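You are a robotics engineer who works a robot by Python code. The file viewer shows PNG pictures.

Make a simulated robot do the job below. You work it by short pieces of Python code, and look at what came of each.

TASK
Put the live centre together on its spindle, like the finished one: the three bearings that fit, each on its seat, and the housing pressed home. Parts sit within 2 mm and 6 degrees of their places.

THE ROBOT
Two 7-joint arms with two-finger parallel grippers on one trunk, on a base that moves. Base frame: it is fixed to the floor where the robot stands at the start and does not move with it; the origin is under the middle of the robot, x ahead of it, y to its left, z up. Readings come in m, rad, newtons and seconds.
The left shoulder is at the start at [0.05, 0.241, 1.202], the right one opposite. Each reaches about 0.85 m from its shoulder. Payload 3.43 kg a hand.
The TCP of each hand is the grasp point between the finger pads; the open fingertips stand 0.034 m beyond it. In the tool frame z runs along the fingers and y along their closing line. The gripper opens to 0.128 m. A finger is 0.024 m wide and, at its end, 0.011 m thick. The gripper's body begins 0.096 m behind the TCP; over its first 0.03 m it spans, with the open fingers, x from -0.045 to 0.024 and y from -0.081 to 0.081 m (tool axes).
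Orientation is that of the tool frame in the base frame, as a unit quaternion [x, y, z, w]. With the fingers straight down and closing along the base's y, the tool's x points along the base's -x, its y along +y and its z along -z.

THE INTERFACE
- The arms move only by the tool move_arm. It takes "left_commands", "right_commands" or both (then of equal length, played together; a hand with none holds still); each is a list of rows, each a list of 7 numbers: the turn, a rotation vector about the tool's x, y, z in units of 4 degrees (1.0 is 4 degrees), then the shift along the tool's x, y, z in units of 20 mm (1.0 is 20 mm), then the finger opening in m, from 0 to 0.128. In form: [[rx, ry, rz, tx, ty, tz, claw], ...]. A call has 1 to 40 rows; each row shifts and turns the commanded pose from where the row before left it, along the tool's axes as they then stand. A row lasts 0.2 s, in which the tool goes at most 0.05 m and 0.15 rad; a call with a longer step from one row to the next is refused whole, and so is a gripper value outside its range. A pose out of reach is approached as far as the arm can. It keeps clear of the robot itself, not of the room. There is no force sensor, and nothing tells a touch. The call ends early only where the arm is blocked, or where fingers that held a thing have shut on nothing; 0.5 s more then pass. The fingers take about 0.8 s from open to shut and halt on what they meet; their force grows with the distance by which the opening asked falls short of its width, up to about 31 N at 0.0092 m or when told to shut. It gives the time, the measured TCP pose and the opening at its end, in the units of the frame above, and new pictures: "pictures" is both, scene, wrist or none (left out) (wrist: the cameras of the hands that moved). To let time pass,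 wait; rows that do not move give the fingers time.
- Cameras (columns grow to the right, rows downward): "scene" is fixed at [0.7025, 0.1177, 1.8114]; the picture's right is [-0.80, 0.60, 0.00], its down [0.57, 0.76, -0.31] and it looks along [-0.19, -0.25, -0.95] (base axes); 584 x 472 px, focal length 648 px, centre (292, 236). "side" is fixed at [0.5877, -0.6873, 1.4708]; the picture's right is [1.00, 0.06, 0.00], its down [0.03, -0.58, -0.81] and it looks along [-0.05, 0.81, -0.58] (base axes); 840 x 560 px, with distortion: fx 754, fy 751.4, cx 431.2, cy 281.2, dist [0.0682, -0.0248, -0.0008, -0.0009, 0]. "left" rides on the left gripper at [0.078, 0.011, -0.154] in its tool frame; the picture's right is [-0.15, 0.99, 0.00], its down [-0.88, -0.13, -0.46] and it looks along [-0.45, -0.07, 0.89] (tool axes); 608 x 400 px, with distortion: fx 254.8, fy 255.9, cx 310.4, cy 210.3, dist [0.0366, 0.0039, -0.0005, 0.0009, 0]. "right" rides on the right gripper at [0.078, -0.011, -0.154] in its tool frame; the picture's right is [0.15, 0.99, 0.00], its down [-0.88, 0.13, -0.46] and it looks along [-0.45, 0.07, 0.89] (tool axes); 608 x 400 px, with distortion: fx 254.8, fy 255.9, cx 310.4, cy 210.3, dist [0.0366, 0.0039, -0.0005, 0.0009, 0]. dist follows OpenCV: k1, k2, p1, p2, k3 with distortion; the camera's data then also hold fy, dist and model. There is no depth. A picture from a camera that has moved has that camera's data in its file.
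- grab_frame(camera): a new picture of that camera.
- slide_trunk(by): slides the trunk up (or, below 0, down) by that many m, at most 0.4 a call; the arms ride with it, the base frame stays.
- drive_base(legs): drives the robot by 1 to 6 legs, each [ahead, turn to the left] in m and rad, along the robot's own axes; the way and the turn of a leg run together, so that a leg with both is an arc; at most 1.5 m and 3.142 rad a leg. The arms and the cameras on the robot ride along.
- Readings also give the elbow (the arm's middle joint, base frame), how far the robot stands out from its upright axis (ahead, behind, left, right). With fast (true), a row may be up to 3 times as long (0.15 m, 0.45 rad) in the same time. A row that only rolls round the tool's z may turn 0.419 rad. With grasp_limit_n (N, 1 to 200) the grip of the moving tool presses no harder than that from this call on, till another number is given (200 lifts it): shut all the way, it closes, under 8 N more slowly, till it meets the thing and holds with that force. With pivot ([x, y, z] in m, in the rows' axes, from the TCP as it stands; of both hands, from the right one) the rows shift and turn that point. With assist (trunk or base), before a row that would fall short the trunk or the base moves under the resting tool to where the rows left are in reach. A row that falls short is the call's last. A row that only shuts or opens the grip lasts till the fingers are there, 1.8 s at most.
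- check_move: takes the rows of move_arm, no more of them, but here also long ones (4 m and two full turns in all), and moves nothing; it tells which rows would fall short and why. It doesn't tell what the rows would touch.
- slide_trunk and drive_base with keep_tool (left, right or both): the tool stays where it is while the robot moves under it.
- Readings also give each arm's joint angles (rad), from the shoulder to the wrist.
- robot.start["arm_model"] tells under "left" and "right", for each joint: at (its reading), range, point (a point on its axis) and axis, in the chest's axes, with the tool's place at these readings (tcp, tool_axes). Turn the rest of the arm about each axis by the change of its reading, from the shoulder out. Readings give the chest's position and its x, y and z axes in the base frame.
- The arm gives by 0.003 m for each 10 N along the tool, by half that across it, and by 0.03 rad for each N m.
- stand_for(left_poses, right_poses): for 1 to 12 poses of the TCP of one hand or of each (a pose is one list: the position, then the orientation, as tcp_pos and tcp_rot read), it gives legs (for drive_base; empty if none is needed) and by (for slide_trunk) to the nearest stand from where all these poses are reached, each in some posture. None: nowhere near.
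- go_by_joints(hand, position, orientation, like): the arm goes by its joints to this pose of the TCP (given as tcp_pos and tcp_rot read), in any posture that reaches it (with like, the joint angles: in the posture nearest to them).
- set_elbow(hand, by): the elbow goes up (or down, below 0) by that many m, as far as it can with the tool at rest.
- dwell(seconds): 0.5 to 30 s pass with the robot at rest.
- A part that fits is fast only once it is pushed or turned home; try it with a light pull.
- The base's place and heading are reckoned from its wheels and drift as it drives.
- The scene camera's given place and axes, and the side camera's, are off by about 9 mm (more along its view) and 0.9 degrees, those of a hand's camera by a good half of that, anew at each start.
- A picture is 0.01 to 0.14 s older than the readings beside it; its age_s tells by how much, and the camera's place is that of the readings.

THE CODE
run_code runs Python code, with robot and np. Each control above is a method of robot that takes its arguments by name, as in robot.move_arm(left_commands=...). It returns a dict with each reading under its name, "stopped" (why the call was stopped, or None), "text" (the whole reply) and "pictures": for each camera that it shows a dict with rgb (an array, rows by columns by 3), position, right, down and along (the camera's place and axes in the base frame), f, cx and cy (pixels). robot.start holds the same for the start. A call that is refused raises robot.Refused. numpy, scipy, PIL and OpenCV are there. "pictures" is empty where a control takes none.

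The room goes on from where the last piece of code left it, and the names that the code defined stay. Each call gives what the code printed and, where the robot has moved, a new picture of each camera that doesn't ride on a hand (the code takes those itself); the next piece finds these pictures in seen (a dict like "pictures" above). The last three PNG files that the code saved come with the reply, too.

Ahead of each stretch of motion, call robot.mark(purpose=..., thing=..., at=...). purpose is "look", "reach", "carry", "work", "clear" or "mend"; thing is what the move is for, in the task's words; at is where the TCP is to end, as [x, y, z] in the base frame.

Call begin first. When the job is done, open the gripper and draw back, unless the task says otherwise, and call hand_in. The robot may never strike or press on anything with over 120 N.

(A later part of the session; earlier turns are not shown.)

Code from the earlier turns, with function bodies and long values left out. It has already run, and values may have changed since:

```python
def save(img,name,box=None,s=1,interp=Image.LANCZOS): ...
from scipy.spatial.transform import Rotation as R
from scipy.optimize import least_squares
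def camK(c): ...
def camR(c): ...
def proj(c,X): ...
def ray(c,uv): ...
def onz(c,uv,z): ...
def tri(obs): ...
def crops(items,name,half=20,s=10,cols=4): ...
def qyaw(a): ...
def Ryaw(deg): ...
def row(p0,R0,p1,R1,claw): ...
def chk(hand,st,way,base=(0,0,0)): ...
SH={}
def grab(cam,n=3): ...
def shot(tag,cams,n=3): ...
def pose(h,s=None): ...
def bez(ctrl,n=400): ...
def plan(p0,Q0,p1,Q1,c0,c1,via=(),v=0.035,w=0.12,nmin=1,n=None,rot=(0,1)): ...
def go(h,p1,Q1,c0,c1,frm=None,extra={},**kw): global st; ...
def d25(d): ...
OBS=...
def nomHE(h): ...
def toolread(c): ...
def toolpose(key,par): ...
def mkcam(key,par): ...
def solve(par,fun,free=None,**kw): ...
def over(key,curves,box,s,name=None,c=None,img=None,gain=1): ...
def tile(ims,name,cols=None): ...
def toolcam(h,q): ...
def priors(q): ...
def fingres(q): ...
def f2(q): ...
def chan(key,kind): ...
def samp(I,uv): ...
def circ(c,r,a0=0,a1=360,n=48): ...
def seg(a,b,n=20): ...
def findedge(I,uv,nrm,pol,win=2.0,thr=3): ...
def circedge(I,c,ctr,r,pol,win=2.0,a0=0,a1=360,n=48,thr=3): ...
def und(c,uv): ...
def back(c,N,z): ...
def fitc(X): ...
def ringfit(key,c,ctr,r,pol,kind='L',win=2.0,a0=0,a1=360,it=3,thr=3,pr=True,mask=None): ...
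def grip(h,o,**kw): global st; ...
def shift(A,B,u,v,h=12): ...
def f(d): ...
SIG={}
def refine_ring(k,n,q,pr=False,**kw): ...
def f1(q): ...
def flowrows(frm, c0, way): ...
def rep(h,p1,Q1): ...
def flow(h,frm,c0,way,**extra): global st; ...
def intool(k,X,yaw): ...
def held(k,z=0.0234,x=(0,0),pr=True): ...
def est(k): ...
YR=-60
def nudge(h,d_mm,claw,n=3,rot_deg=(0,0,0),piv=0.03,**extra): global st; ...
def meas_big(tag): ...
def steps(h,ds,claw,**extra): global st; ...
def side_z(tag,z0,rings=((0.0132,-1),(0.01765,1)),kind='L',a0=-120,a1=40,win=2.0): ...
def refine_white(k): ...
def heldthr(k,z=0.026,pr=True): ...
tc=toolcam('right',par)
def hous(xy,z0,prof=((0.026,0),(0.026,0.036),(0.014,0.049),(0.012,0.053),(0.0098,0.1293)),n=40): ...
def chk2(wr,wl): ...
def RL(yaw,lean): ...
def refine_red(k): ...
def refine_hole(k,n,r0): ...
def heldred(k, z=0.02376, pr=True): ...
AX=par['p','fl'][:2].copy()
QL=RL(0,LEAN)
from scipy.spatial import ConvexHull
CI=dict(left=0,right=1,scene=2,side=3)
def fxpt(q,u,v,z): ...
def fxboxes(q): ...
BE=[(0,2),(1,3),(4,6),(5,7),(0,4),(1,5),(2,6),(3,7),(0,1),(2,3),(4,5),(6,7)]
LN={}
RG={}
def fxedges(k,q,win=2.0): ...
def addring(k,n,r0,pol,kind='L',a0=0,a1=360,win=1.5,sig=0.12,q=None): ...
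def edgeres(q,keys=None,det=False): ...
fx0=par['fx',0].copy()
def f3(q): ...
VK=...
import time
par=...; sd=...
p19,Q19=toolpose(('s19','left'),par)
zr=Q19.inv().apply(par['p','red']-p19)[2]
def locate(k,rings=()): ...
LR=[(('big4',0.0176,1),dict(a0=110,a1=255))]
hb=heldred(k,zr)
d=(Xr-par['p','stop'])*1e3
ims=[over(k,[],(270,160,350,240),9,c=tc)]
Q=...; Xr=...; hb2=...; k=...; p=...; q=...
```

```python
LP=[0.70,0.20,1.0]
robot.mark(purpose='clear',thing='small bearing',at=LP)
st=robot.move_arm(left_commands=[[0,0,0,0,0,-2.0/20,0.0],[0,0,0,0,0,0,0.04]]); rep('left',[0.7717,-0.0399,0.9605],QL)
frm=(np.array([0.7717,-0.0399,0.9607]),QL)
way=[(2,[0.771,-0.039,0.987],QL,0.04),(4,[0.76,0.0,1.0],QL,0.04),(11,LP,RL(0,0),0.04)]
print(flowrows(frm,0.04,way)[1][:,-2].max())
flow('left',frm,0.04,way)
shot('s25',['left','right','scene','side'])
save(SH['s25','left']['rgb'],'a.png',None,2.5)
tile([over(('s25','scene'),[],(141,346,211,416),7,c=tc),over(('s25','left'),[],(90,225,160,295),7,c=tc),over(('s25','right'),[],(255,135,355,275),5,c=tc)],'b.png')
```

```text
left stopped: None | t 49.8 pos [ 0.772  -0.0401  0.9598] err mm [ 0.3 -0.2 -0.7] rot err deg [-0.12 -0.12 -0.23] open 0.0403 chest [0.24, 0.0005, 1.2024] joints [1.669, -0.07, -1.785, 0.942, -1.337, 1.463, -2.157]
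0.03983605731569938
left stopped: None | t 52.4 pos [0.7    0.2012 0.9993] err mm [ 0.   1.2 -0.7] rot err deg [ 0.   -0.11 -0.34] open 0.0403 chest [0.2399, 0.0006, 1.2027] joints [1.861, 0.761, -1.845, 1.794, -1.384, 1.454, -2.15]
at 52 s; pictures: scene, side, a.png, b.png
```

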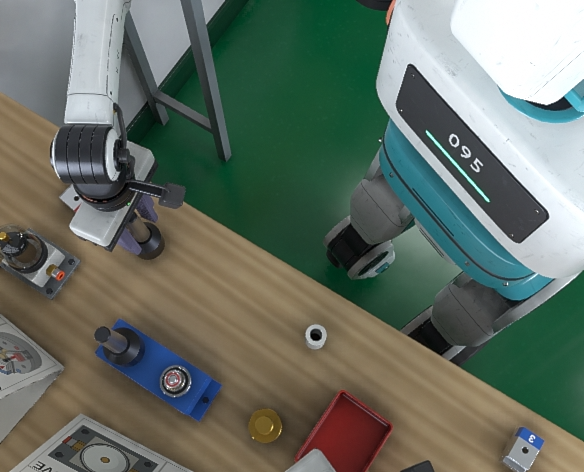

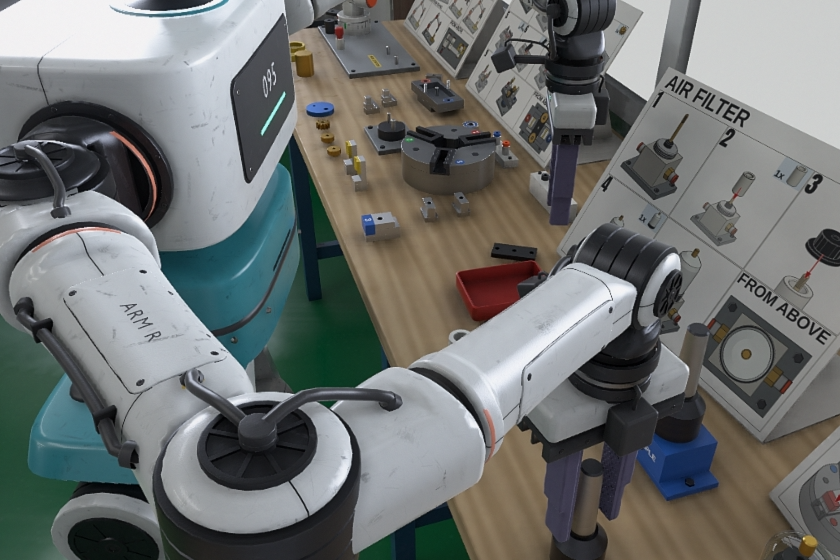

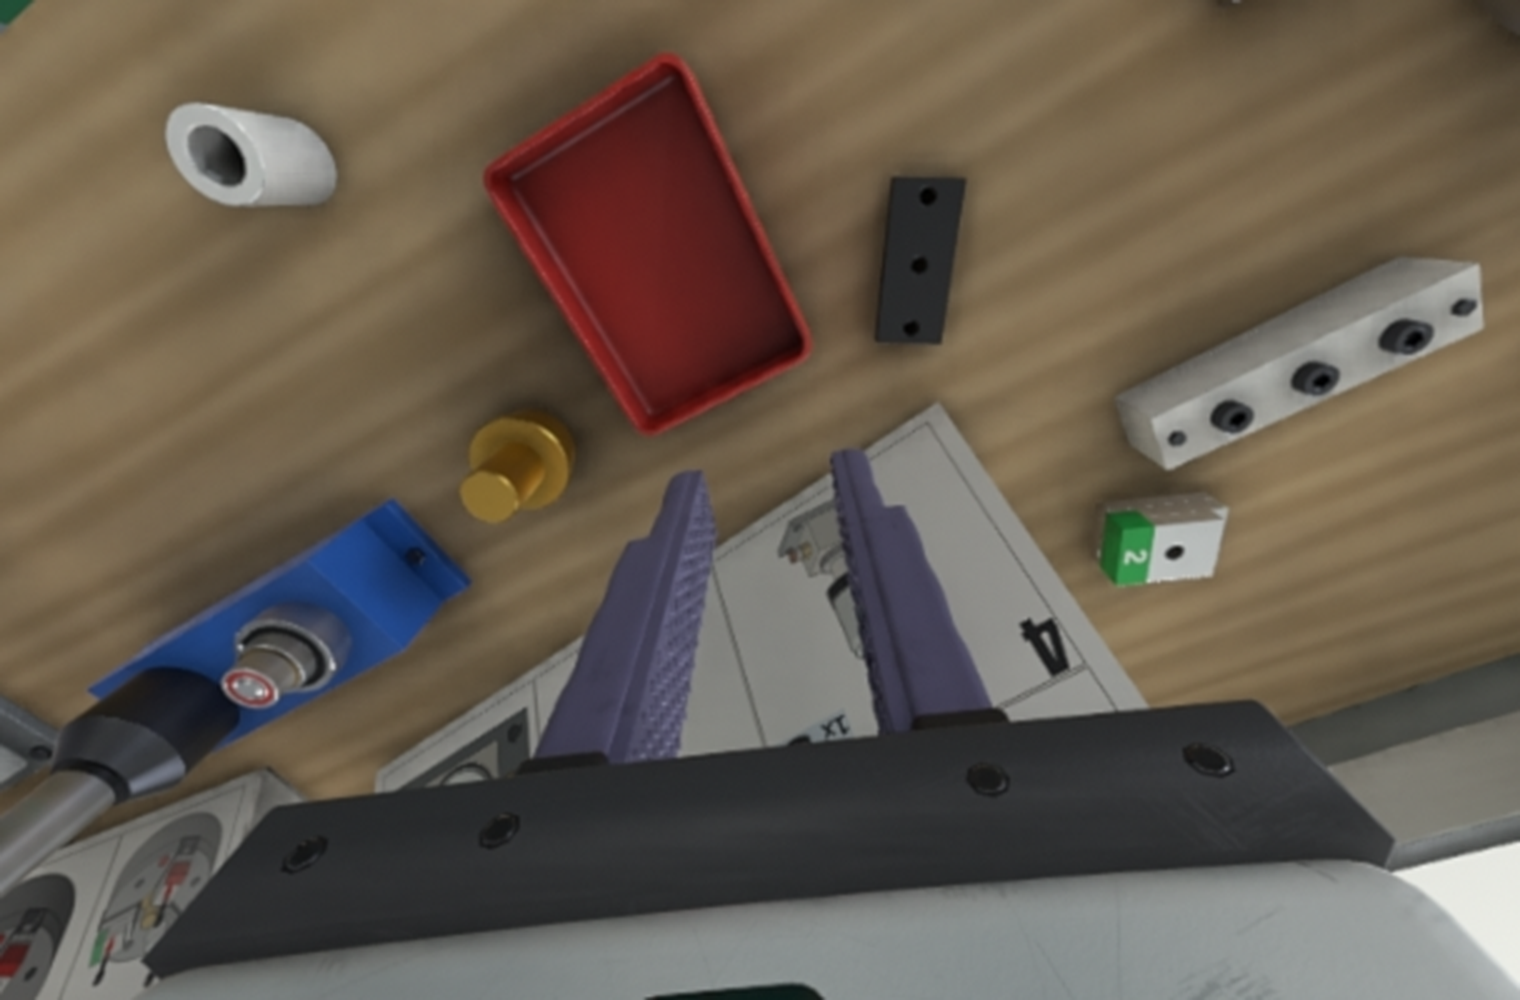

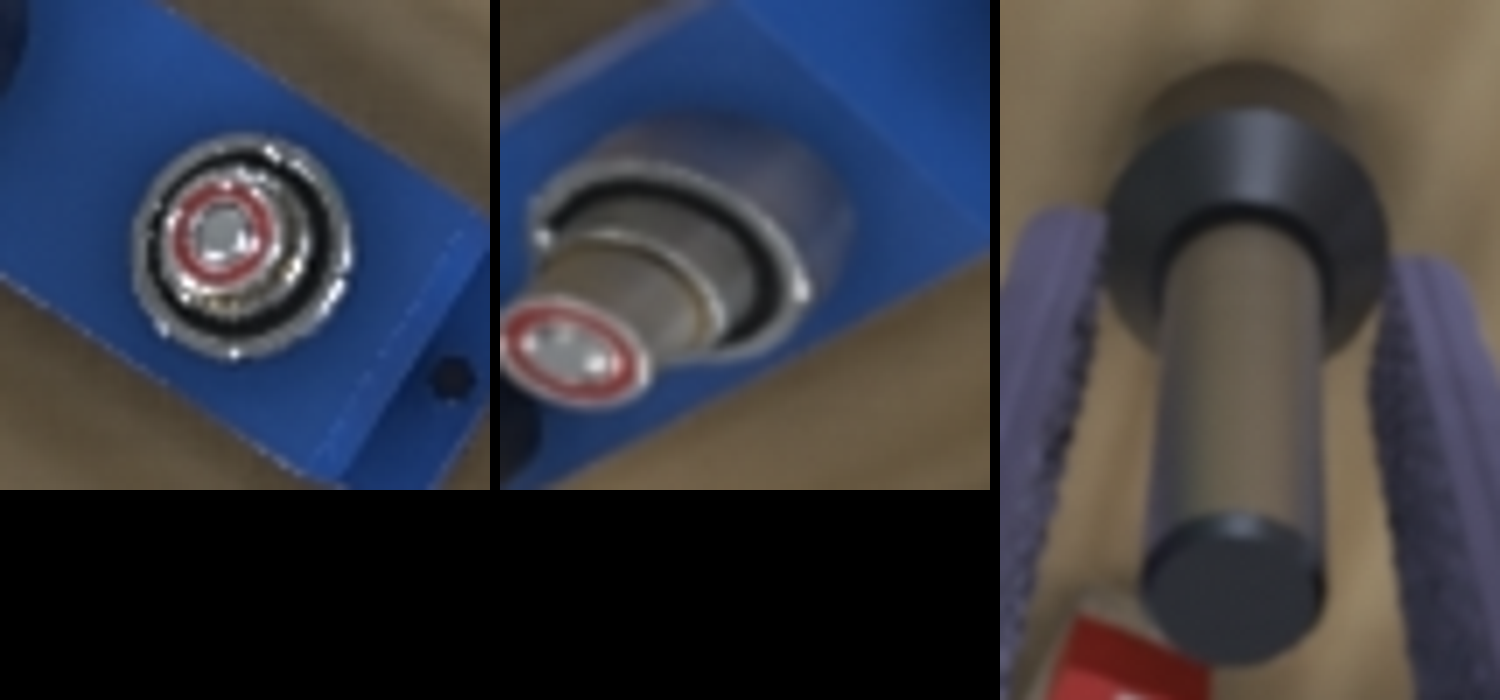

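```python
def hcircles(base,tilt,shape,n=120):
    rb,h1,rc,h2,rs,h3,rt,Ht=shape; Q=R.from_rotvec([tilt[0],tilt[1],0]).as_matrix()
    f=lambda r,h:base+circ([0,0,h],r,n=n)@Q.T
    return dict(A=np.vstack([f(rb-0.0007,0),f(rb,0.0007),f(rb,h1),f(rc,h2)]),B=np.vstack([f(rs,h3),f(rt,Ht-0.001)]),T=np.vstack([f(rt,Ht-0.001),f(rt-0.001,Ht)]))
def nproj(c,X):
    Y=(X-c['position'])@np.array([c['right'],c['down'],c['along']]).T; return Y[:,:2]/Y[:,2:]
def topix(c,N):
    return proj(c,c['position']+np.c_[N,np.ones(len(N))]@camR(c))
def hedges(k,c,HC,win=2.0):
    a=SH[k]['flt']; V=a.max(2); Lm=chan(k,'R'); Hh,Ww=V.shape; out=[]
    Pn={n:nproj(c,X) for n,X in HC.items()}; hull={n:ConvexHull(p) for n,p in Pn.items()}
    ins=lambda n,N,m:(np.c_[N,np.ones(len(N))]@hull[n].equations.T).max(1)<m/c['f']
    for n in 'ABT':
        v=Pn[n][hull[n].vertices]; v=np.vstack([v,v[:1]]); s=np.r_[0,np.cumsum(np.linalg.norm(np.diff(v,axis=0),axis=1))]
        ss=np.arange(0,s[-1],2.0/c['f']); g=lambda t:np.c_[np.interp(t%s[-1],s,v[:,0]),np.interp(t%s[-1],s,v[:,1])]
        N=g(ss); t=g(ss+0.7/c['f'])-g(ss-0.7/c['f']); nn=np.c_[t[:,1],-t[:,0]]; nn/=np.linalg.norm(nn,axis=1)[:,None]
        uv=topix(c,N); nr=topix(c,N+nn*1e-4)-uv; nr/=np.linalg.norm(nr,axis=1)[:,None]
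        m=(uv[:,0]>5)&(uv[:,0]<Ww-5)&(uv[:,1]>5)&(uv[:,1]<Hh-5)
        if k[1]=='right': m&=uv[:,1]<288+0.095*uv[:,0]-2
        if k[1]=='left': m&=uv[:,1]<330-0.108*uv[:,0]
        col=lambda d:np.array([samp(a[...,i],uv+d*nr) for i in range(3)]).T
        co,ci=col(3),col(-2.5); purple=lambda x:(x[:,2]-x[:,1]>7)&(x[:,0]>x[:,1]-3)
        if n=='A': m&=~ins('B',N,3)&(co.max(1)>ci.max(1)+14)&~purple(co)&~purple(ci); I,pol=V,1
        if n=='B': m&=ins('A',N,-3)&(ci[:,0]>co[:,0]+14)&~purple(co); I,pol=Lm,-1
        if n=='T': m&=(co.max(1)>ci.max(1)+18)&~purple(co)&~ins('B',N,-0.7); I,pol=V,1
        if m.sum()<3: continue
        p,ok=findedge(I,uv[m],nr[m],pol,win,3)
        if ok.sum()>=3: out.append((n,und(c,p[ok])[:,:2],nn[m][ok],p[ok]))
    return out
def hres(c,HC,E,bias=0):
    r=[]
    for n,N,nn,_ in E:
        d=((N*nn).sum(1)-(nn@nproj(c,HC[n]).T).max(1))*c['f']; r.append(d-bias*(-1 if n=='B' else 1))
    return np.concatenate(r) if r else np.zeros(0)
# pose of the parked left camera
kL=('s25','left'); par['v',kL]=np.zeros(6)
OBS[kL]=d25(dict(white=(216,156),p1=(927.5,196),p2=(919,264.5),p3=(911,328.5),c2=(403,648),f1=(393,499),f2=(472,582)))
for n in('c2','f1','f2'): SIG[kL,n]=1.5
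par,sd,r=solve(par,f2,[('v',kL)],loss='soft_l1'); refine_white(kL)
par['p','red2']=np.r_[AX,0.937]; par['p','big5']=par['p','big4'].copy()
par['hs',0]=np.array([0.025,0.0355,0.014,0.049,0.012,0.053,0.0098,0.1293]); hs0=par['hs',0].copy(); par['hb',0]=np.zeros(4)
par['p','H']=np.r_[par['p','htop'][:2],par['p','big2'][2]-0.012]; par['p','SA']=par['p','satop']-[0,0,0.1293]
HV={'H':[('s0','scene'),('s0','side'),('s1','left'),('s1','right'),('s2','right'),('s5','right'),('s9','right'),('s18','right'),('s21','left')],'SA':[('s0','scene'),('s0','side'),('s1','left'),('s2','right'),('s9','right'),('s18','right'),('s21','left'),kL]}
HE_={}
def f4(q):
    z=lambda n:q['p',n][2]
    r=[f3(q),(q['hs',0]-hs0)/0.002,q['hb',0]/0.0003,[(z('H')-z('big2')+0.012)/3e-4,(z('big5')-z('big4'))/5e-5]]
    for n in HV:
        HC=hcircles(q['p',n],(0,0),q['hs',0],60)
        for kk in HV[n]: r.append(hres(mkcam(kk,q),HC,HE_[n,kk],q['hb',0][CI[kk[1]]]*1e3)/0.6)
    return np.concatenate(r)
for it in range(2):
    t0=time.time(); fxedges(kL,par,2.0)
    for kk in(kL,('s25','scene')):
        addring(kk,'red2',0.0069,-1,'G',win=1.3,sig=0.2); addring(kk,'red2',0.00915,1,'G',win=1.3,sig=0.2)
    addring(('s25','scene'),'big5',0.0176,1); addring(kL,'big5',0.0176,1,a0=20,a1=230)
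    for n in HV:
        for kk in HV[n]: HE_[n,kk]=hedges(kk,mkcam(kk,par),hcircles(par['p',n],(0,0),par['hs',0]))
    par,sd,r=solve(par,f4,loss='soft_l1',f_scale=1.0,max_nfev=5); print(r.cost,len(r.fun),time.time()-t0)
print(par['hs',0]*1e3,par['hb',0]*1e3,par['fx',0]*1e3)
for n in('big3','big4','big5','thr2','red2','big2','fl','stop','H','SA'): print(n,par['p',n]*1e3)
print(par['he','right'],sd['he','right'])
intool(('s18','right'),par['p','H'],YR); intool(('s18','right'),par['p','H']+[0,0,0.07],YR); print(est(('s25','right'))[0],est(('s18','right'))[0])
for (n,kk),E in HE_.items():
    d=hres(mkcam(kk,par),hcircles(par['p',n],(0,0),par['hs',0]),E,par['hb',0][CI[kk[1]]]*1e3); print(n,kk,len(d),'%.2f %.2f'%(np.median(d),np.median(np.abs(d))))
```

```text
('s25', 'left') white [0.5  0.21] 0.008798029760168967
389.971300162841 3737 11.577329158782959
384.46805172346257 3766 13.766552925109863
[ 24.8799  34.4101  13.8005  48.8768  11.9397  52.4421   9.911  129.8678] [-0.2902 -0.3474 -0.1813 -0.0587] [  37.2773  -29.7425   29.7499   32.6373 -116.901    49.3986 -133.6797  899.451   857.1899]
big3 [771.6391 -39.837  916.2114]
big4 [771.6061 -40.1828 916.2085]
big5 [770.9721 -39.3861 916.205 ]
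thr2 [771.0853 -39.9379 925.1974]
red2 [770.8359 -39.2924 937.3544]
big2 [712.1472 -57.0405 861.9328]
fl [770.9948 -39.851  903.5836]
stop [770.9962 -39.8343 937.1925]
H [ 693.8802 -248.1378  849.3086]
SA [ 801.5934 -118.1727  899.6415]
[ 0.0018  0.0053  0.0078 -0.0111  0.0047  0.002 ] [0.3218 0.2127 0.6524 0.8191 0.8905 1.2092]
('s18', 'right') tcp [ 0.6934 -0.2475  0.9409] rot [-0.18  0.02 -0.15] thing in tool mm [-0.58  0.29 91.61]
('s18', 'right') tcp [ 0.6934 -0.2475  0.9409] rot [-0.18  0.02 -0.15] thing in tool mm [-0.76  0.16 21.61]
[ 0.6928 -0.2475  0.94  ] [ 0.6937 -0.2474  0.9398]
H ('s0', 'scene') 78 0.05 0.10
H ('s0', 'side') 81 0.03 0.09
H ('s1', 'left') 63 0.05 0.10
H ('s1', 'right') 68 -0.06 0.13
H ('s2', 'right') 61 -0.06 0.12
H ('s5', 'right') 69 -0.07 0.10
H ('s9', 'right') 86 -0.06 0.09
H ('s18', 'right') 118 0.04 0.15
H ('s21', 'left') 91 -0.03 0.09
SA ('s0', 'scene') 88 0.02 0.09
SA ('s0', 'side') 80 -0.02 0.12
SA ('s1', 'left') 51 0.04 0.13
SA ('s2', 'right') 97 -0.07 0.11
SA ('s9', 'right') 59 -0.09 0.15
SA ('s18', 'right') 104 0.10 0.13
SA ('s21', 'left') 74 0.00 0.09
SA ('s25', 'left') 64 -0.09 0.12
at 52 s; pictures: none, as the robot has not moved
```

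```python
def heldhous(k,x0=None,pr=True):
    # pose of the housing in a frame that rides with the tool (z up when the hand points down)
    c=dict(toolcam('right',par)); Mx=Ryaw(0).as_matrix()
    for a in('position','right','down','along'): c[a]=Mx@c[a]
    x=np.array([0.6,0.3,-91.5,0,0.]) if x0 is None else x0.copy(); xp=x.copy()
    for it in range(3):
        E=hedges(k,c,hcircles(x[:3]*1e-3,x[3:]*1e-3,par['hs',0]),2.0 if it==0 else 1.4)
        r=least_squares(lambda w:np.r_[hres(c,hcircles(w[:3]*1e-3,w[3:]*1e-3,par['hs',0]),E,par['hb',0][1]*1e3)/0.5,(w-xp)/[5,5,1.5,15,15]],x,loss='soft_l1',f_scale=0.7); x=r.x
    if pr: print(k,'housing in hand',np.round(x,2),'sd',np.round(np.sqrt(np.diag(np.linalg.inv(r.jac.T@r.jac))),2),len(r.fun))
    return x
heldhous(('s25','right'))
robot.mark(purpose='reach',thing='housing',at=[0.6937,-0.248,0.9405])
grip('right',0.0,grasp_limit_n=28)
shot('s26',['right']); xh=heldhous(('s26','right'))
robot.mark(purpose='carry',thing='housing',at=[0.771,-0.04,0.991])
steps('right',[[0,0,4],[0,0,7],[0,0,5]],0)
shot('s27',['right','side']); xh2=heldhous(('s27','right'),xh)
tile([over((t_,'right'),[],(255,135,355,275),5,c=tc) for t_ in('s25','s26','s27')],'b.png')
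```

```text
('s25', 'right') housing in hand [  0.37   0.44 -90.72   1.31  -0.4 ] sd [0.13 0.11 0.48 1.06 2.89] 120
stopped None t 53.1 [ 0.6929 -0.2478  0.9404] 0.0228
('s26', 'right') housing in hand [  0.38   0.1  -91.55   2.43   5.7 ] sd [0.14 0.13 0.69 1.42 4.14] 84
right stopped: None | t 54.1 pos [ 0.6929 -0.2479  0.9561] err mm [ 0.  -0.1 -0.3] rot err deg [-0.06 -0.1   0.  ] open 0.0228 chest [0.2404, -0.0001, 1.2027] joints [1.576, 0.909, -1.609, 1.831, -1.58, 1.539, -1.169]
('s27', 'right') housing in hand [  0.49   0.12 -91.91   1.7    7.16] sd [0.14 0.13 0.71 1.34 4.23] 86
at 54 s; pictures: scene, side, b.png
```

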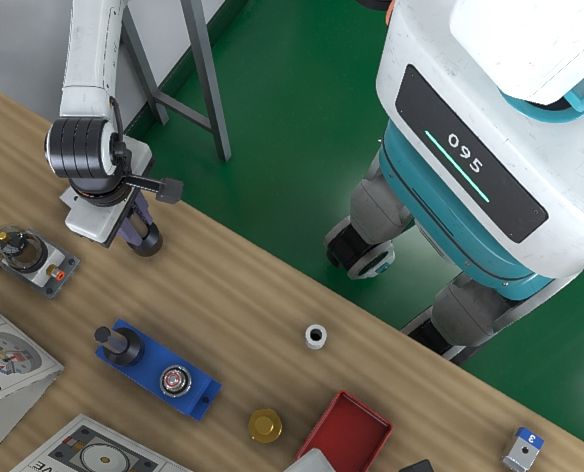

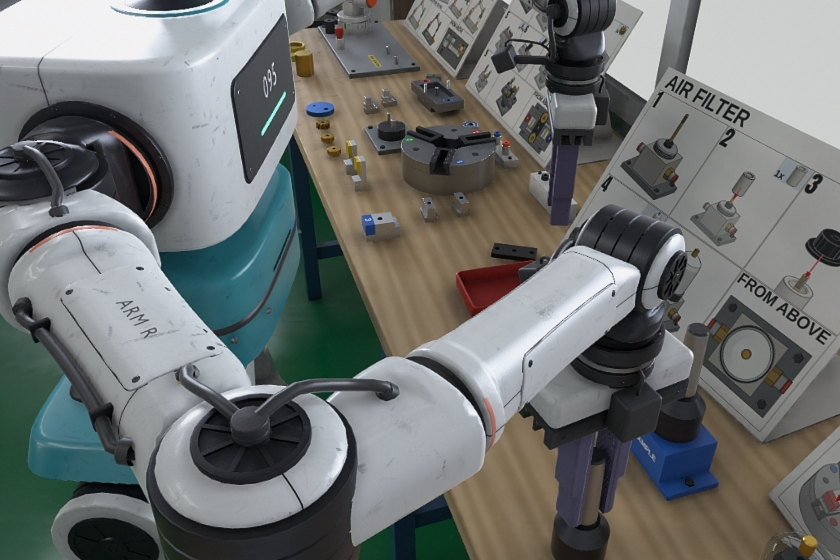

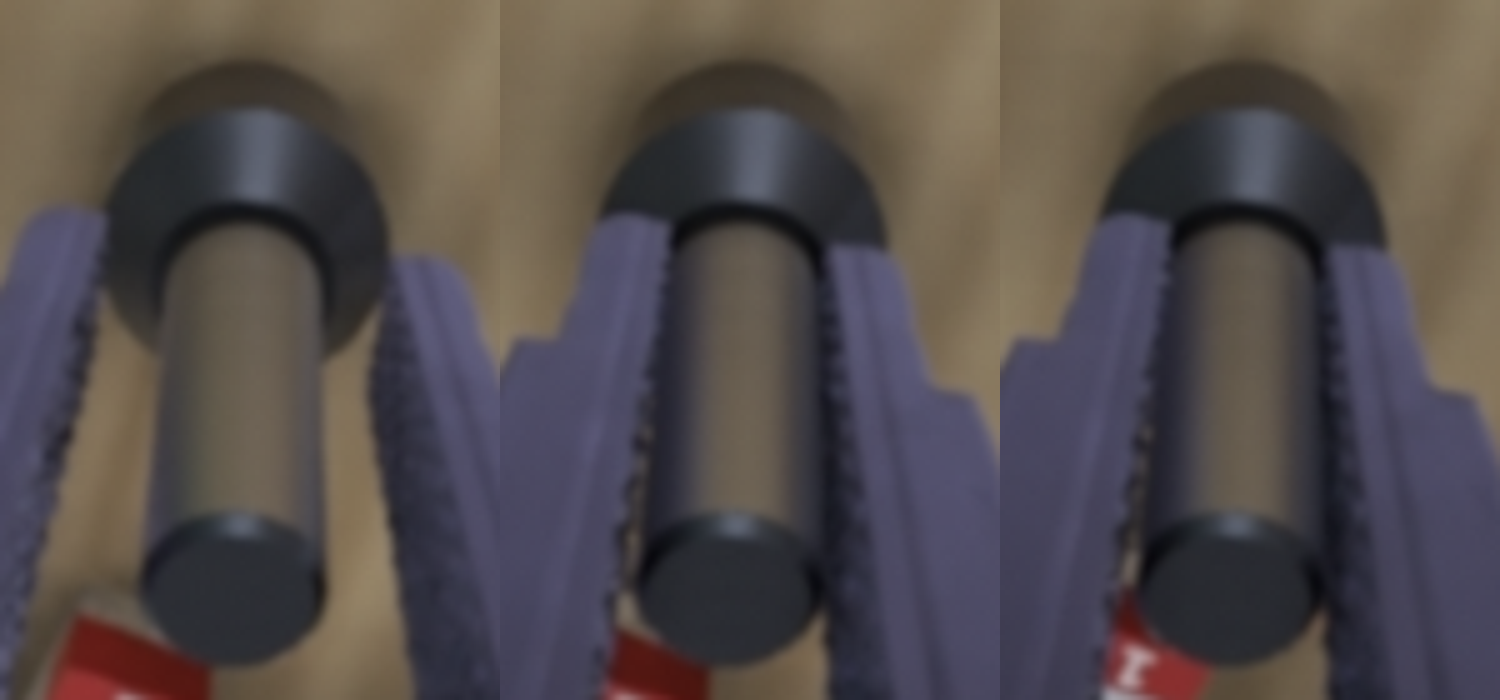

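```python
frm=est(('s27','right')); print(frm[0],np.degrees((frm[1]*Ryaw(YR).inv()).as_rotvec()))
frm=(np.array([0.6933,-0.2478,0.9563]),R.from_rotvec(np.radians([-0.15,-0.03,-0.15]))*Ryaw(YR))
AX=par['p','fl'][:2].copy(); T=list(AX-Ryaw(YR).apply([-0.00045,0.0001,0])[:2]-[0.0004,0])
Q=Ryaw(YR)
way=[(3,[0.696,-0.215,1.005],Q,0),(7,[0.722,-0.095,1.043],Q,0),(10,[0.762,-0.046,1.046],Q,0),(12,T+[1.039],Q,0),(14,T+[1.027],Q,0),(18,T+[1.0125],Q,0)]
print(flowrows(frm,0,way)[1])
flow('right',frm,0,way)
shot('s28',['right','side','left'])
def meas_h(tag,x0):
    k=(tag,'right'); x=heldhous(k,x0); q,p,Q=locate(k); Qw=Q*Ryaw(0).inv()
    base=p+Qw.apply(x[:3]*1e-3); ax=Qw.apply(R.from_rotvec([x[3]*1e-3,x[4]*1e-3,0]).apply([0,0,1])); home=np.r_[AX,par['p','SA'][2]]
    print('hand cam: mouth rel home',np.round((base-home)*1e3,2),'lean deg',np.round(np.degrees(ax[:2]),2))
    ql,_,_=locate((tag,'left')); cams={k:mkcam(k,q),(tag,'left'):mkcam((tag,'left'),ql),(tag,'side'):mkcam((tag,'side'),par)}
    w=np.r_[base*1e3,-ax[1]*1e3,ax[0]*1e3]; w0=w.copy()
    for it in range(3):
        Es={kk:hedges(kk,c,hcircles(w[:3]*1e-3,w[3:]*1e-3,par['hs',0]),1.8) for kk,c in cams.items()}
        r=least_squares(lambda w:np.concatenate([hres(c,hcircles(w[:3]*1e-3,w[3:]*1e-3,par['hs',0]),Es[kk],par['hb',0][CI[kk[1]]]*1e3)/0.5 for kk,c in cams.items()]+[(w-w0)/[2,2,2,10,10]]),w,loss='soft_l1',f_scale=0.7); w=r.x
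    print('all cams: mouth rel home',np.round(w[:3]-home*1e3,2),'lean deg',np.round(np.degrees([w[4]*1e-3,-w[3]*1e-3]),2),[sum(len(e[1]) for e in E) for E in Es.values()])
    cv=list(hcircles(w[:3]*1e-3,w[3:]*1e-3,par['hs',0],24).values())
    tile([over(k,cv,(250,110,360,280),4.5,c=cams[k]),over((tag,'side'),cv,(595,240,715,450),4.2),over((tag,'left'),cv,(0,200,170,350),3,c=cams[tag,'left'])],'b.png')
    return x
xh=meas_h('s28',xh2)
```

```text
[ 0.6935 -0.2472  0.9564] [-0.1574 -0.077  -0.2541]
[[  0.6937  -0.2428   0.9662 -60.1111   0.       0.0111   0.001 ]
 [  0.6946  -0.2305   0.987  -60.0389   0.       0.0241   0.0018]
 [  0.696   -0.215    1.005  -60.       0.       0.0238   0.001 ]
 [  0.6993  -0.1913   1.0174 -60.       0.       0.0269   0.    ]
 [  0.7053  -0.1576   1.0292 -60.       0.       0.0363   0.    ]
 [  0.7132  -0.1225   1.0384 -60.       0.       0.0371   0.    ]
 [  0.722   -0.095    1.043  -60.       0.       0.0293   0.    ]
 [  0.735   -0.0742   1.0446 -60.       0.       0.0246   0.    ]
 [  0.7509  -0.0564   1.0456 -60.       0.       0.0239   0.    ]
 [  0.762   -0.046    1.046  -60.       0.       0.0152   0.    ]
 [  0.7677  -0.0415   1.0436 -60.       0.       0.0076   0.    ]
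 [  0.7703  -0.0395   1.039  -60.       0.       0.0056   0.    ]
 [  0.7703  -0.0395   1.0331 -60.       0.       0.0059   0.    ]
 [  0.7703  -0.0395   1.027  -60.       0.       0.0061   0.    ]
 [  0.7703  -0.0395   1.0221 -60.       0.       0.0049   0.    ]
 [  0.7703  -0.0395   1.0174 -60.       0.       0.0047   0.    ]
 [  0.7703  -0.0395   1.0139 -60.       0.       0.0035   0.    ]
 [  0.7703  -0.0395   1.0125 -60.       0.       0.0014   0.    ]]
right stopped: None | t 57.9 pos [ 0.7702 -0.0399  1.0137] err mm [-0.1 -0.4  1.2] rot err deg [0.16 0.04 0.16] open 0.0228 chest [0.2406, 0.0001, 1.2024] joints [1.665, 0.206, -1.567, 1.227, -1.491, 1.621, -1.077]
('s28', 'right') housing in hand [  0.69   0.2  -91.59   3.22   3.38] sd [0.2  0.15 0.95 1.83 6.8 ] 61
('s28', 'right') tcp mm [ 769.9   -39.91 1011.24] read [ 770.9  -40.  1012.6] sd [0.21 0.22 0.53] cost 14.4
hand cam: mouth rel home [-0.7 -0.4 20. ] lean deg [ 0.01 -0.36]
('s28', 'left') tcp mm [700.48 199.83 998.6 ] read [700.1 199.7 999.5] sd [0.45 0.39 0.62] cost 11.4
all cams: mouth rel home [-0.86 -0.43 20.61] lean deg [-0.05 -0.16] [55, 73, 51]
at 58 s; pictures: scene, side, b.png
```

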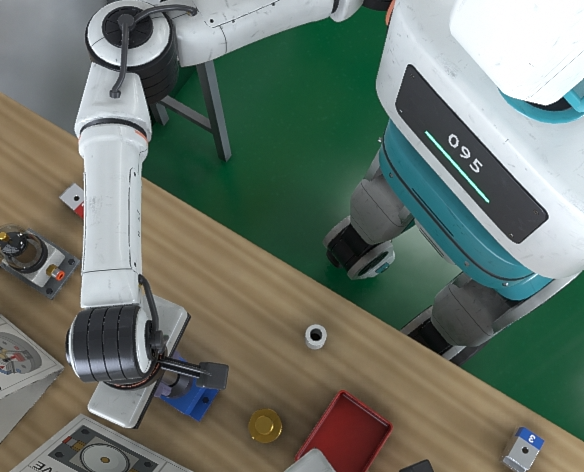

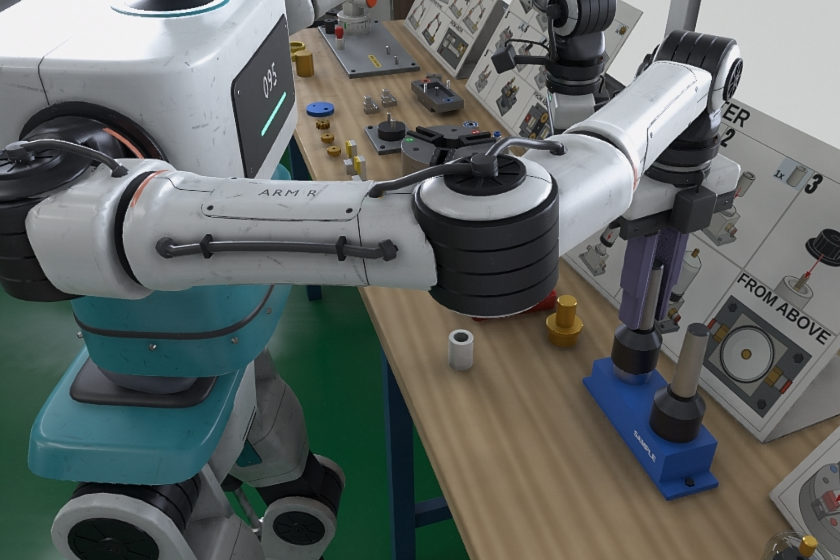

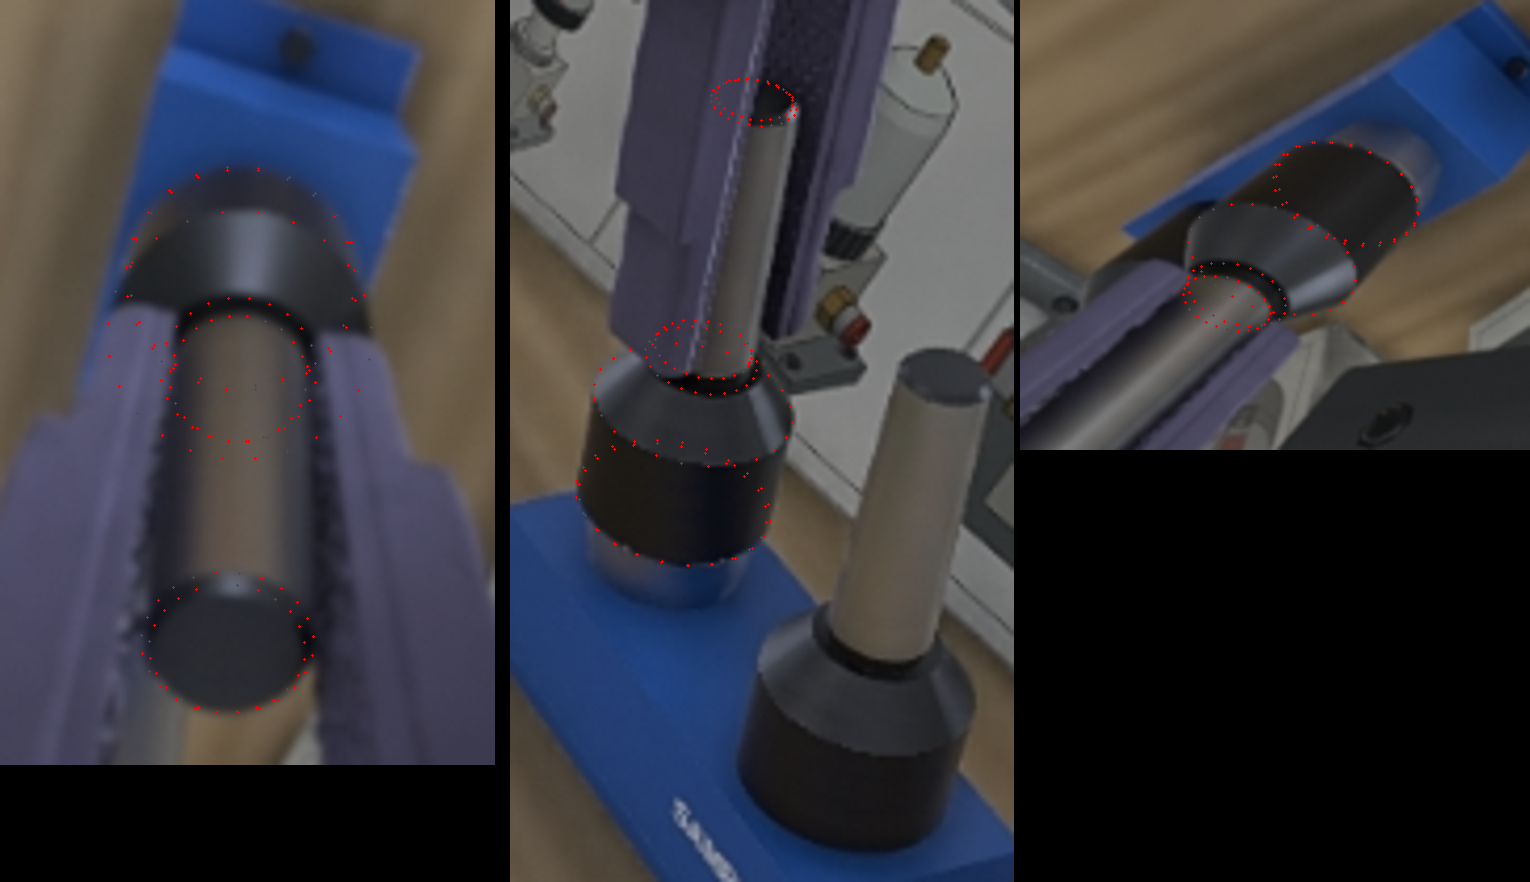

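```python
robot.mark(purpose='work',thing='housing',at=[0.771,-0.04,0.991])
steps('right',[[0.5,0.5,-1.5],[0.05,0.1,-2.5],[0,0,-3.3]],0)
shot('s29',['right','side','left']); xh=meas_h('s29',xh)
```

```text
right stopped: None | t 58.8 pos [ 0.7704 -0.0391  1.0065] err mm [-0.4  0.2  0.1] rot err deg [0. 0. 0.] open 0.0228 chest [0.2407, 0.0, 1.2024] joints [1.655, 0.202, -1.573, 1.222, -1.497, 1.611, -1.079]
('s29', 'right') housing in hand [  0.73   0.06 -91.66   1.94   3.45] sd [0.18 0.15 0.9  1.83 5.85] 69
('s29', 'right') tcp mm [ 770.8   -39.19 1004.97] read [ 770.8  -39.5 1005.4] sd [0.19 0.22 0.46] cost 13.9
hand cam: mouth rel home [ 0.06  0.3  13.67] lean deg [ 0.11 -0.38]
('s29', 'left') tcp mm [700.5  199.62 998.52] read [700.2 199.6 999.5] sd [0.46 0.4  0.63] cost 11.2
all cams: mouth rel home [-0.21  0.46 14.64] lean deg [ 0.02 -0.17] [65, 82, 59]
at 59 s; pictures: scene, side, b.png
```

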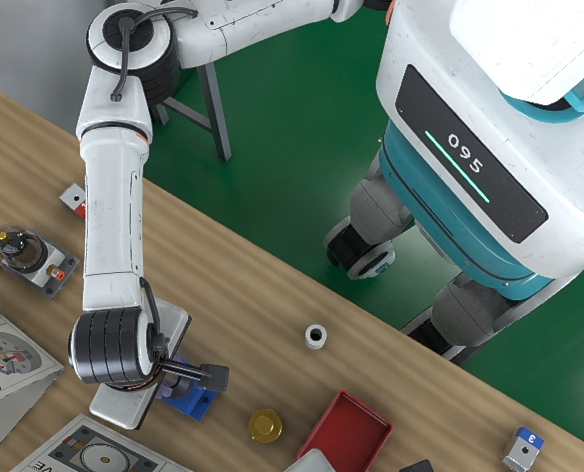

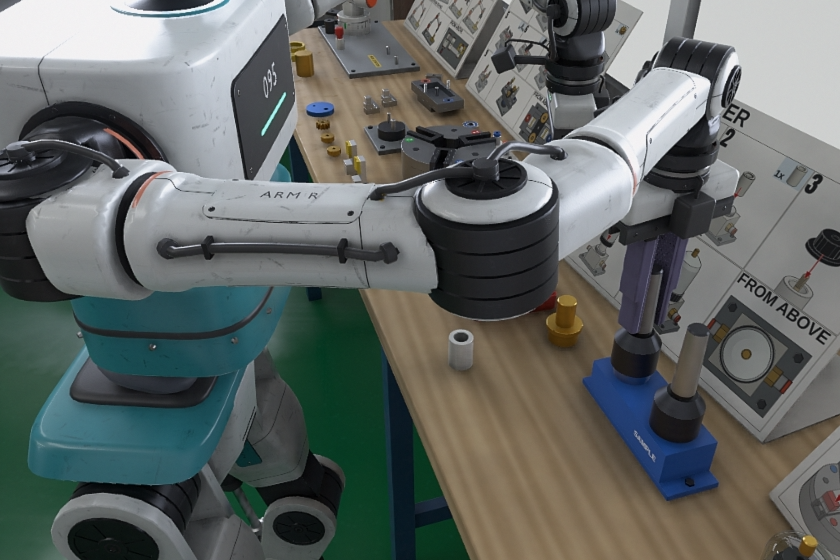

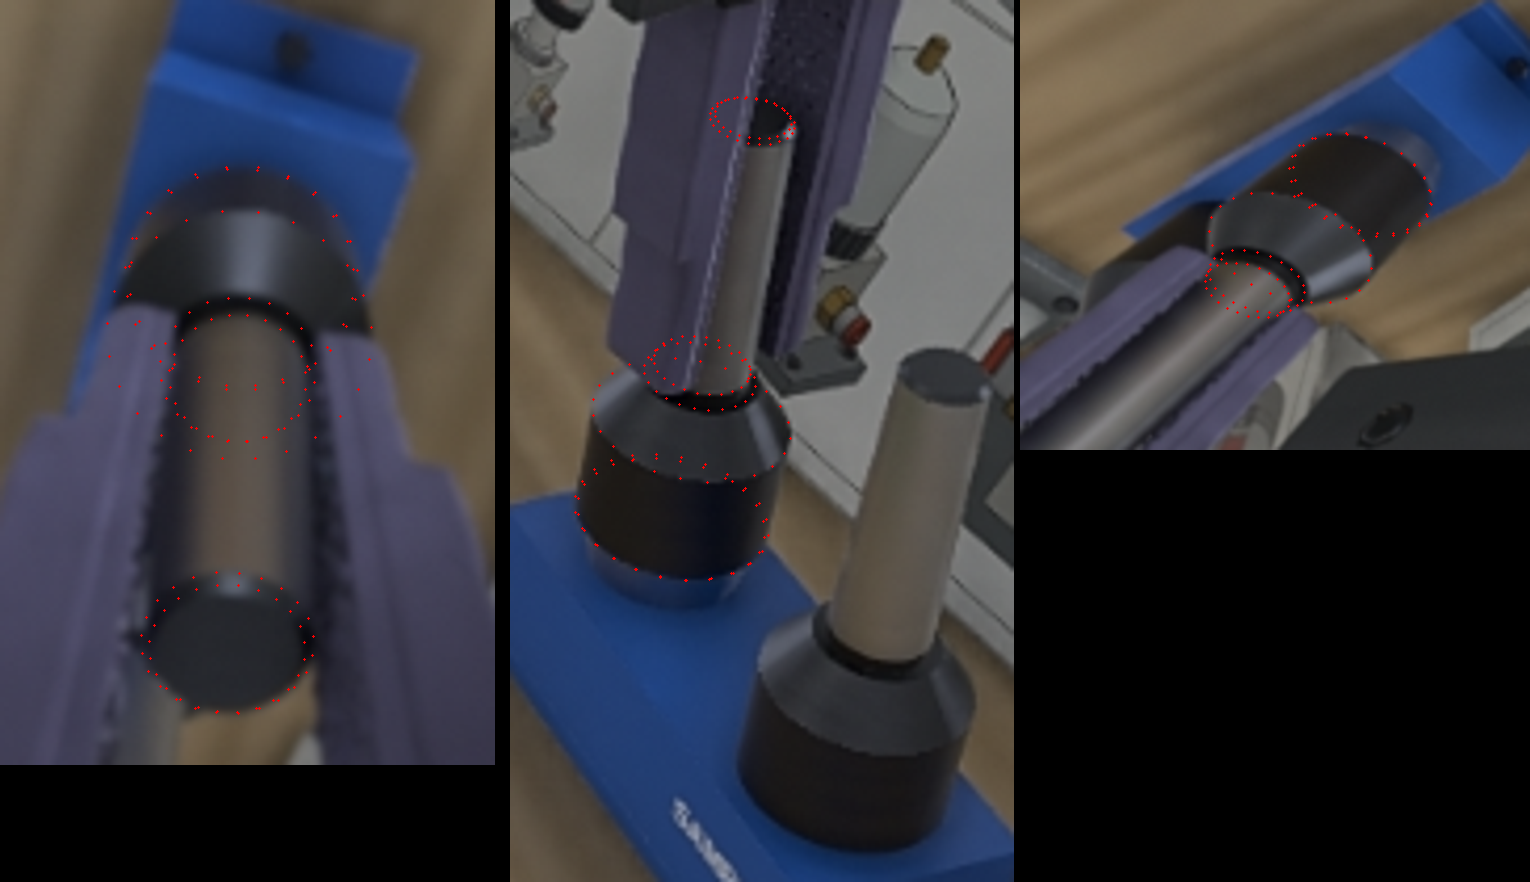

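```python
steps('right',[[0,-0.1,-2],[0,-0.1,-3],[0,0,-3],[0,0,-3],[0,0,-2.2],[0,0,-1.3]],0)
shot('s30',['right','side','left']); xh=meas_h('s30',xh)
```

```text
right stopped: None | t 60.3 pos [ 0.77   -0.0387  0.9913] err mm [-0.4  0.6 -0.7] rot err deg [-0.06 -0.1  -0.  ] open 0.0228 chest [0.2403, 0.0, 1.2025] joints [1.634, 0.206, -1.585, 1.23, -1.515, 1.588, -1.073]
('s30', 'right') housing in hand [  0.51  -0.02 -92.04   0.99   8.49] sd [0.19 0.14 0.95 2.71 4.91] 68
('s30', 'right') tcp mm [770.58 -39.61 991.26] read [770.3 -38.9 991.6] sd [0.17 0.2  0.43] cost 10.9
hand cam: mouth rel home [-0.1  -0.1  -0.42] lean deg [ 0.15 -0.52]
('s30', 'left') tcp mm [700.18 199.65 998.8 ] read [699.9 199.5 999.6] sd [0.45 0.4  0.62] cost 11.0
all cams: mouth rel home [-0.11  0.11  0.9 ] lean deg [-0.16 -0.28] [65, 70, 57]
at 60 s; pictures: scene, side, b.png
```

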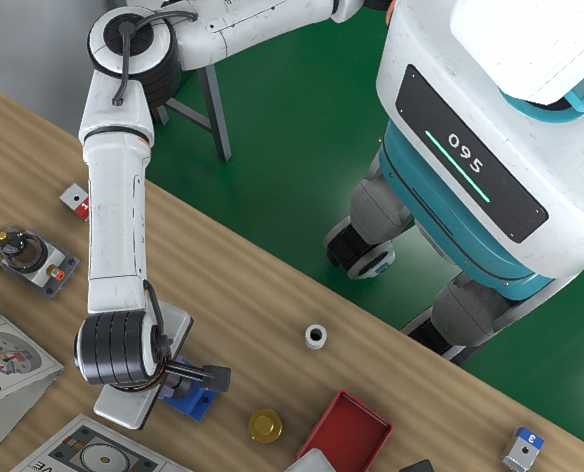

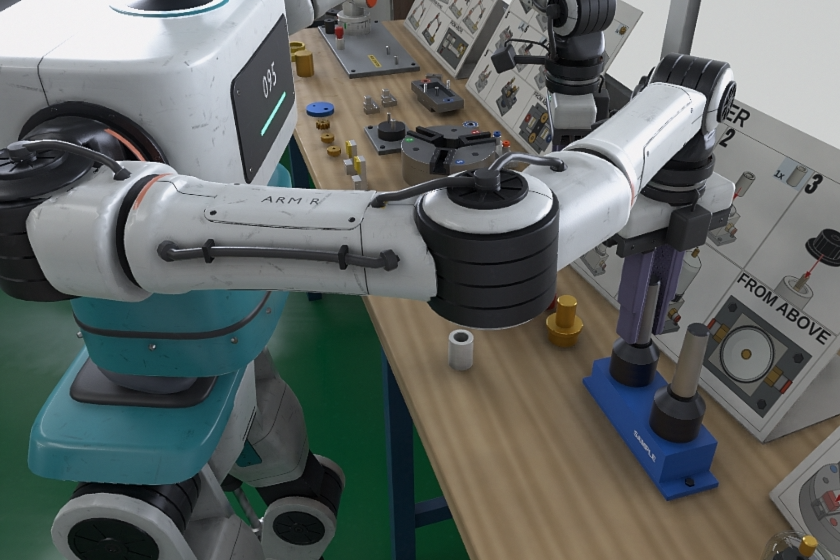

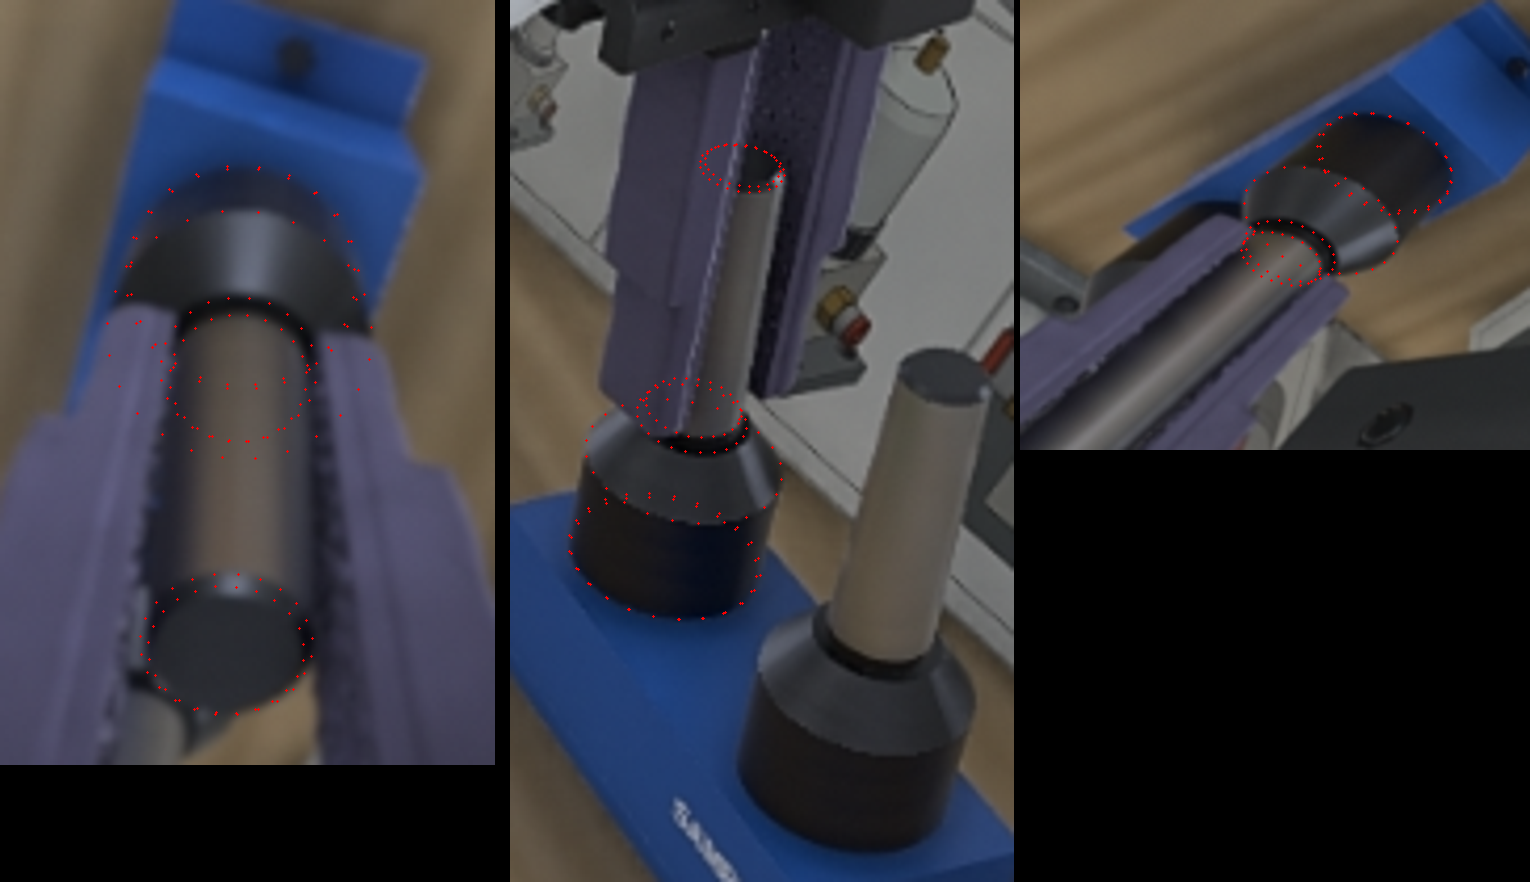

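```python
steps('right',[[0,0,-2],[0,0,-3],[0,0,-3],[0,0,-2.2],[0,0,-1.3],[0,0,0]],0)
shot('s31',['right','side','left']); xh=meas_h('s31',xh)
def sshift(a,b): 
    print(a,b,'side px: housing',shift(SH[a,'side'],SH[b,'side'],634,368,17),'hand',shift(SH[a,'side'],SH[b,'side'],690,232,16),'| in hand top',shift(SH[a,'right'],SH[b,'right'],301,250,16))
sshift('s29','s29'); sshift('s30','s31')
```

```text
right stopped: None | t 61.6 pos [ 0.7712 -0.0391  0.9904] err mm [ 1.2 -0.4 10.6] rot err deg [-0.02 -0.26  0.1 ] open 0.0228 chest [0.2387, 0.0003, 1.2019] joints [1.63, 0.204, -1.585, 1.227, -1.518, 1.585, -1.077]
('s31', 'right') housing in hand [  0.65  -0.25 -91.96  -3.38   5.8 ] sd [0.2  0.15 0.98 3.31 4.85] 65
('s31', 'right') tcp mm [770.47 -39.08 990.32] read [771.2 -38.7 990.3] sd [0.17 0.2  0.41] cost 9.6
hand cam: mouth rel home [ 0.07  0.27 -1.28] lean deg [ 0.03 -0.31]
('s31', 'left') tcp mm [ 698.31  200.29 1000.18] read [ 698.2  200.8 1000.6] sd [0.5  0.4  0.59] cost 10.0
all cams: mouth rel home [-0.03  0.33  0.  ] lean deg [-0.21 -0.07] [64, 71, 54]
s29 s29 side px: housing [0. 0.] hand [0. 0.] | in hand top [0. 0.]
s30 s31 side px: housing [-0.1054  0.1847] hand [-0.1407  0.6094] | in hand top [ 0.4581 -0.1054]
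at 62 s; pictures: scene, side, b.png
```

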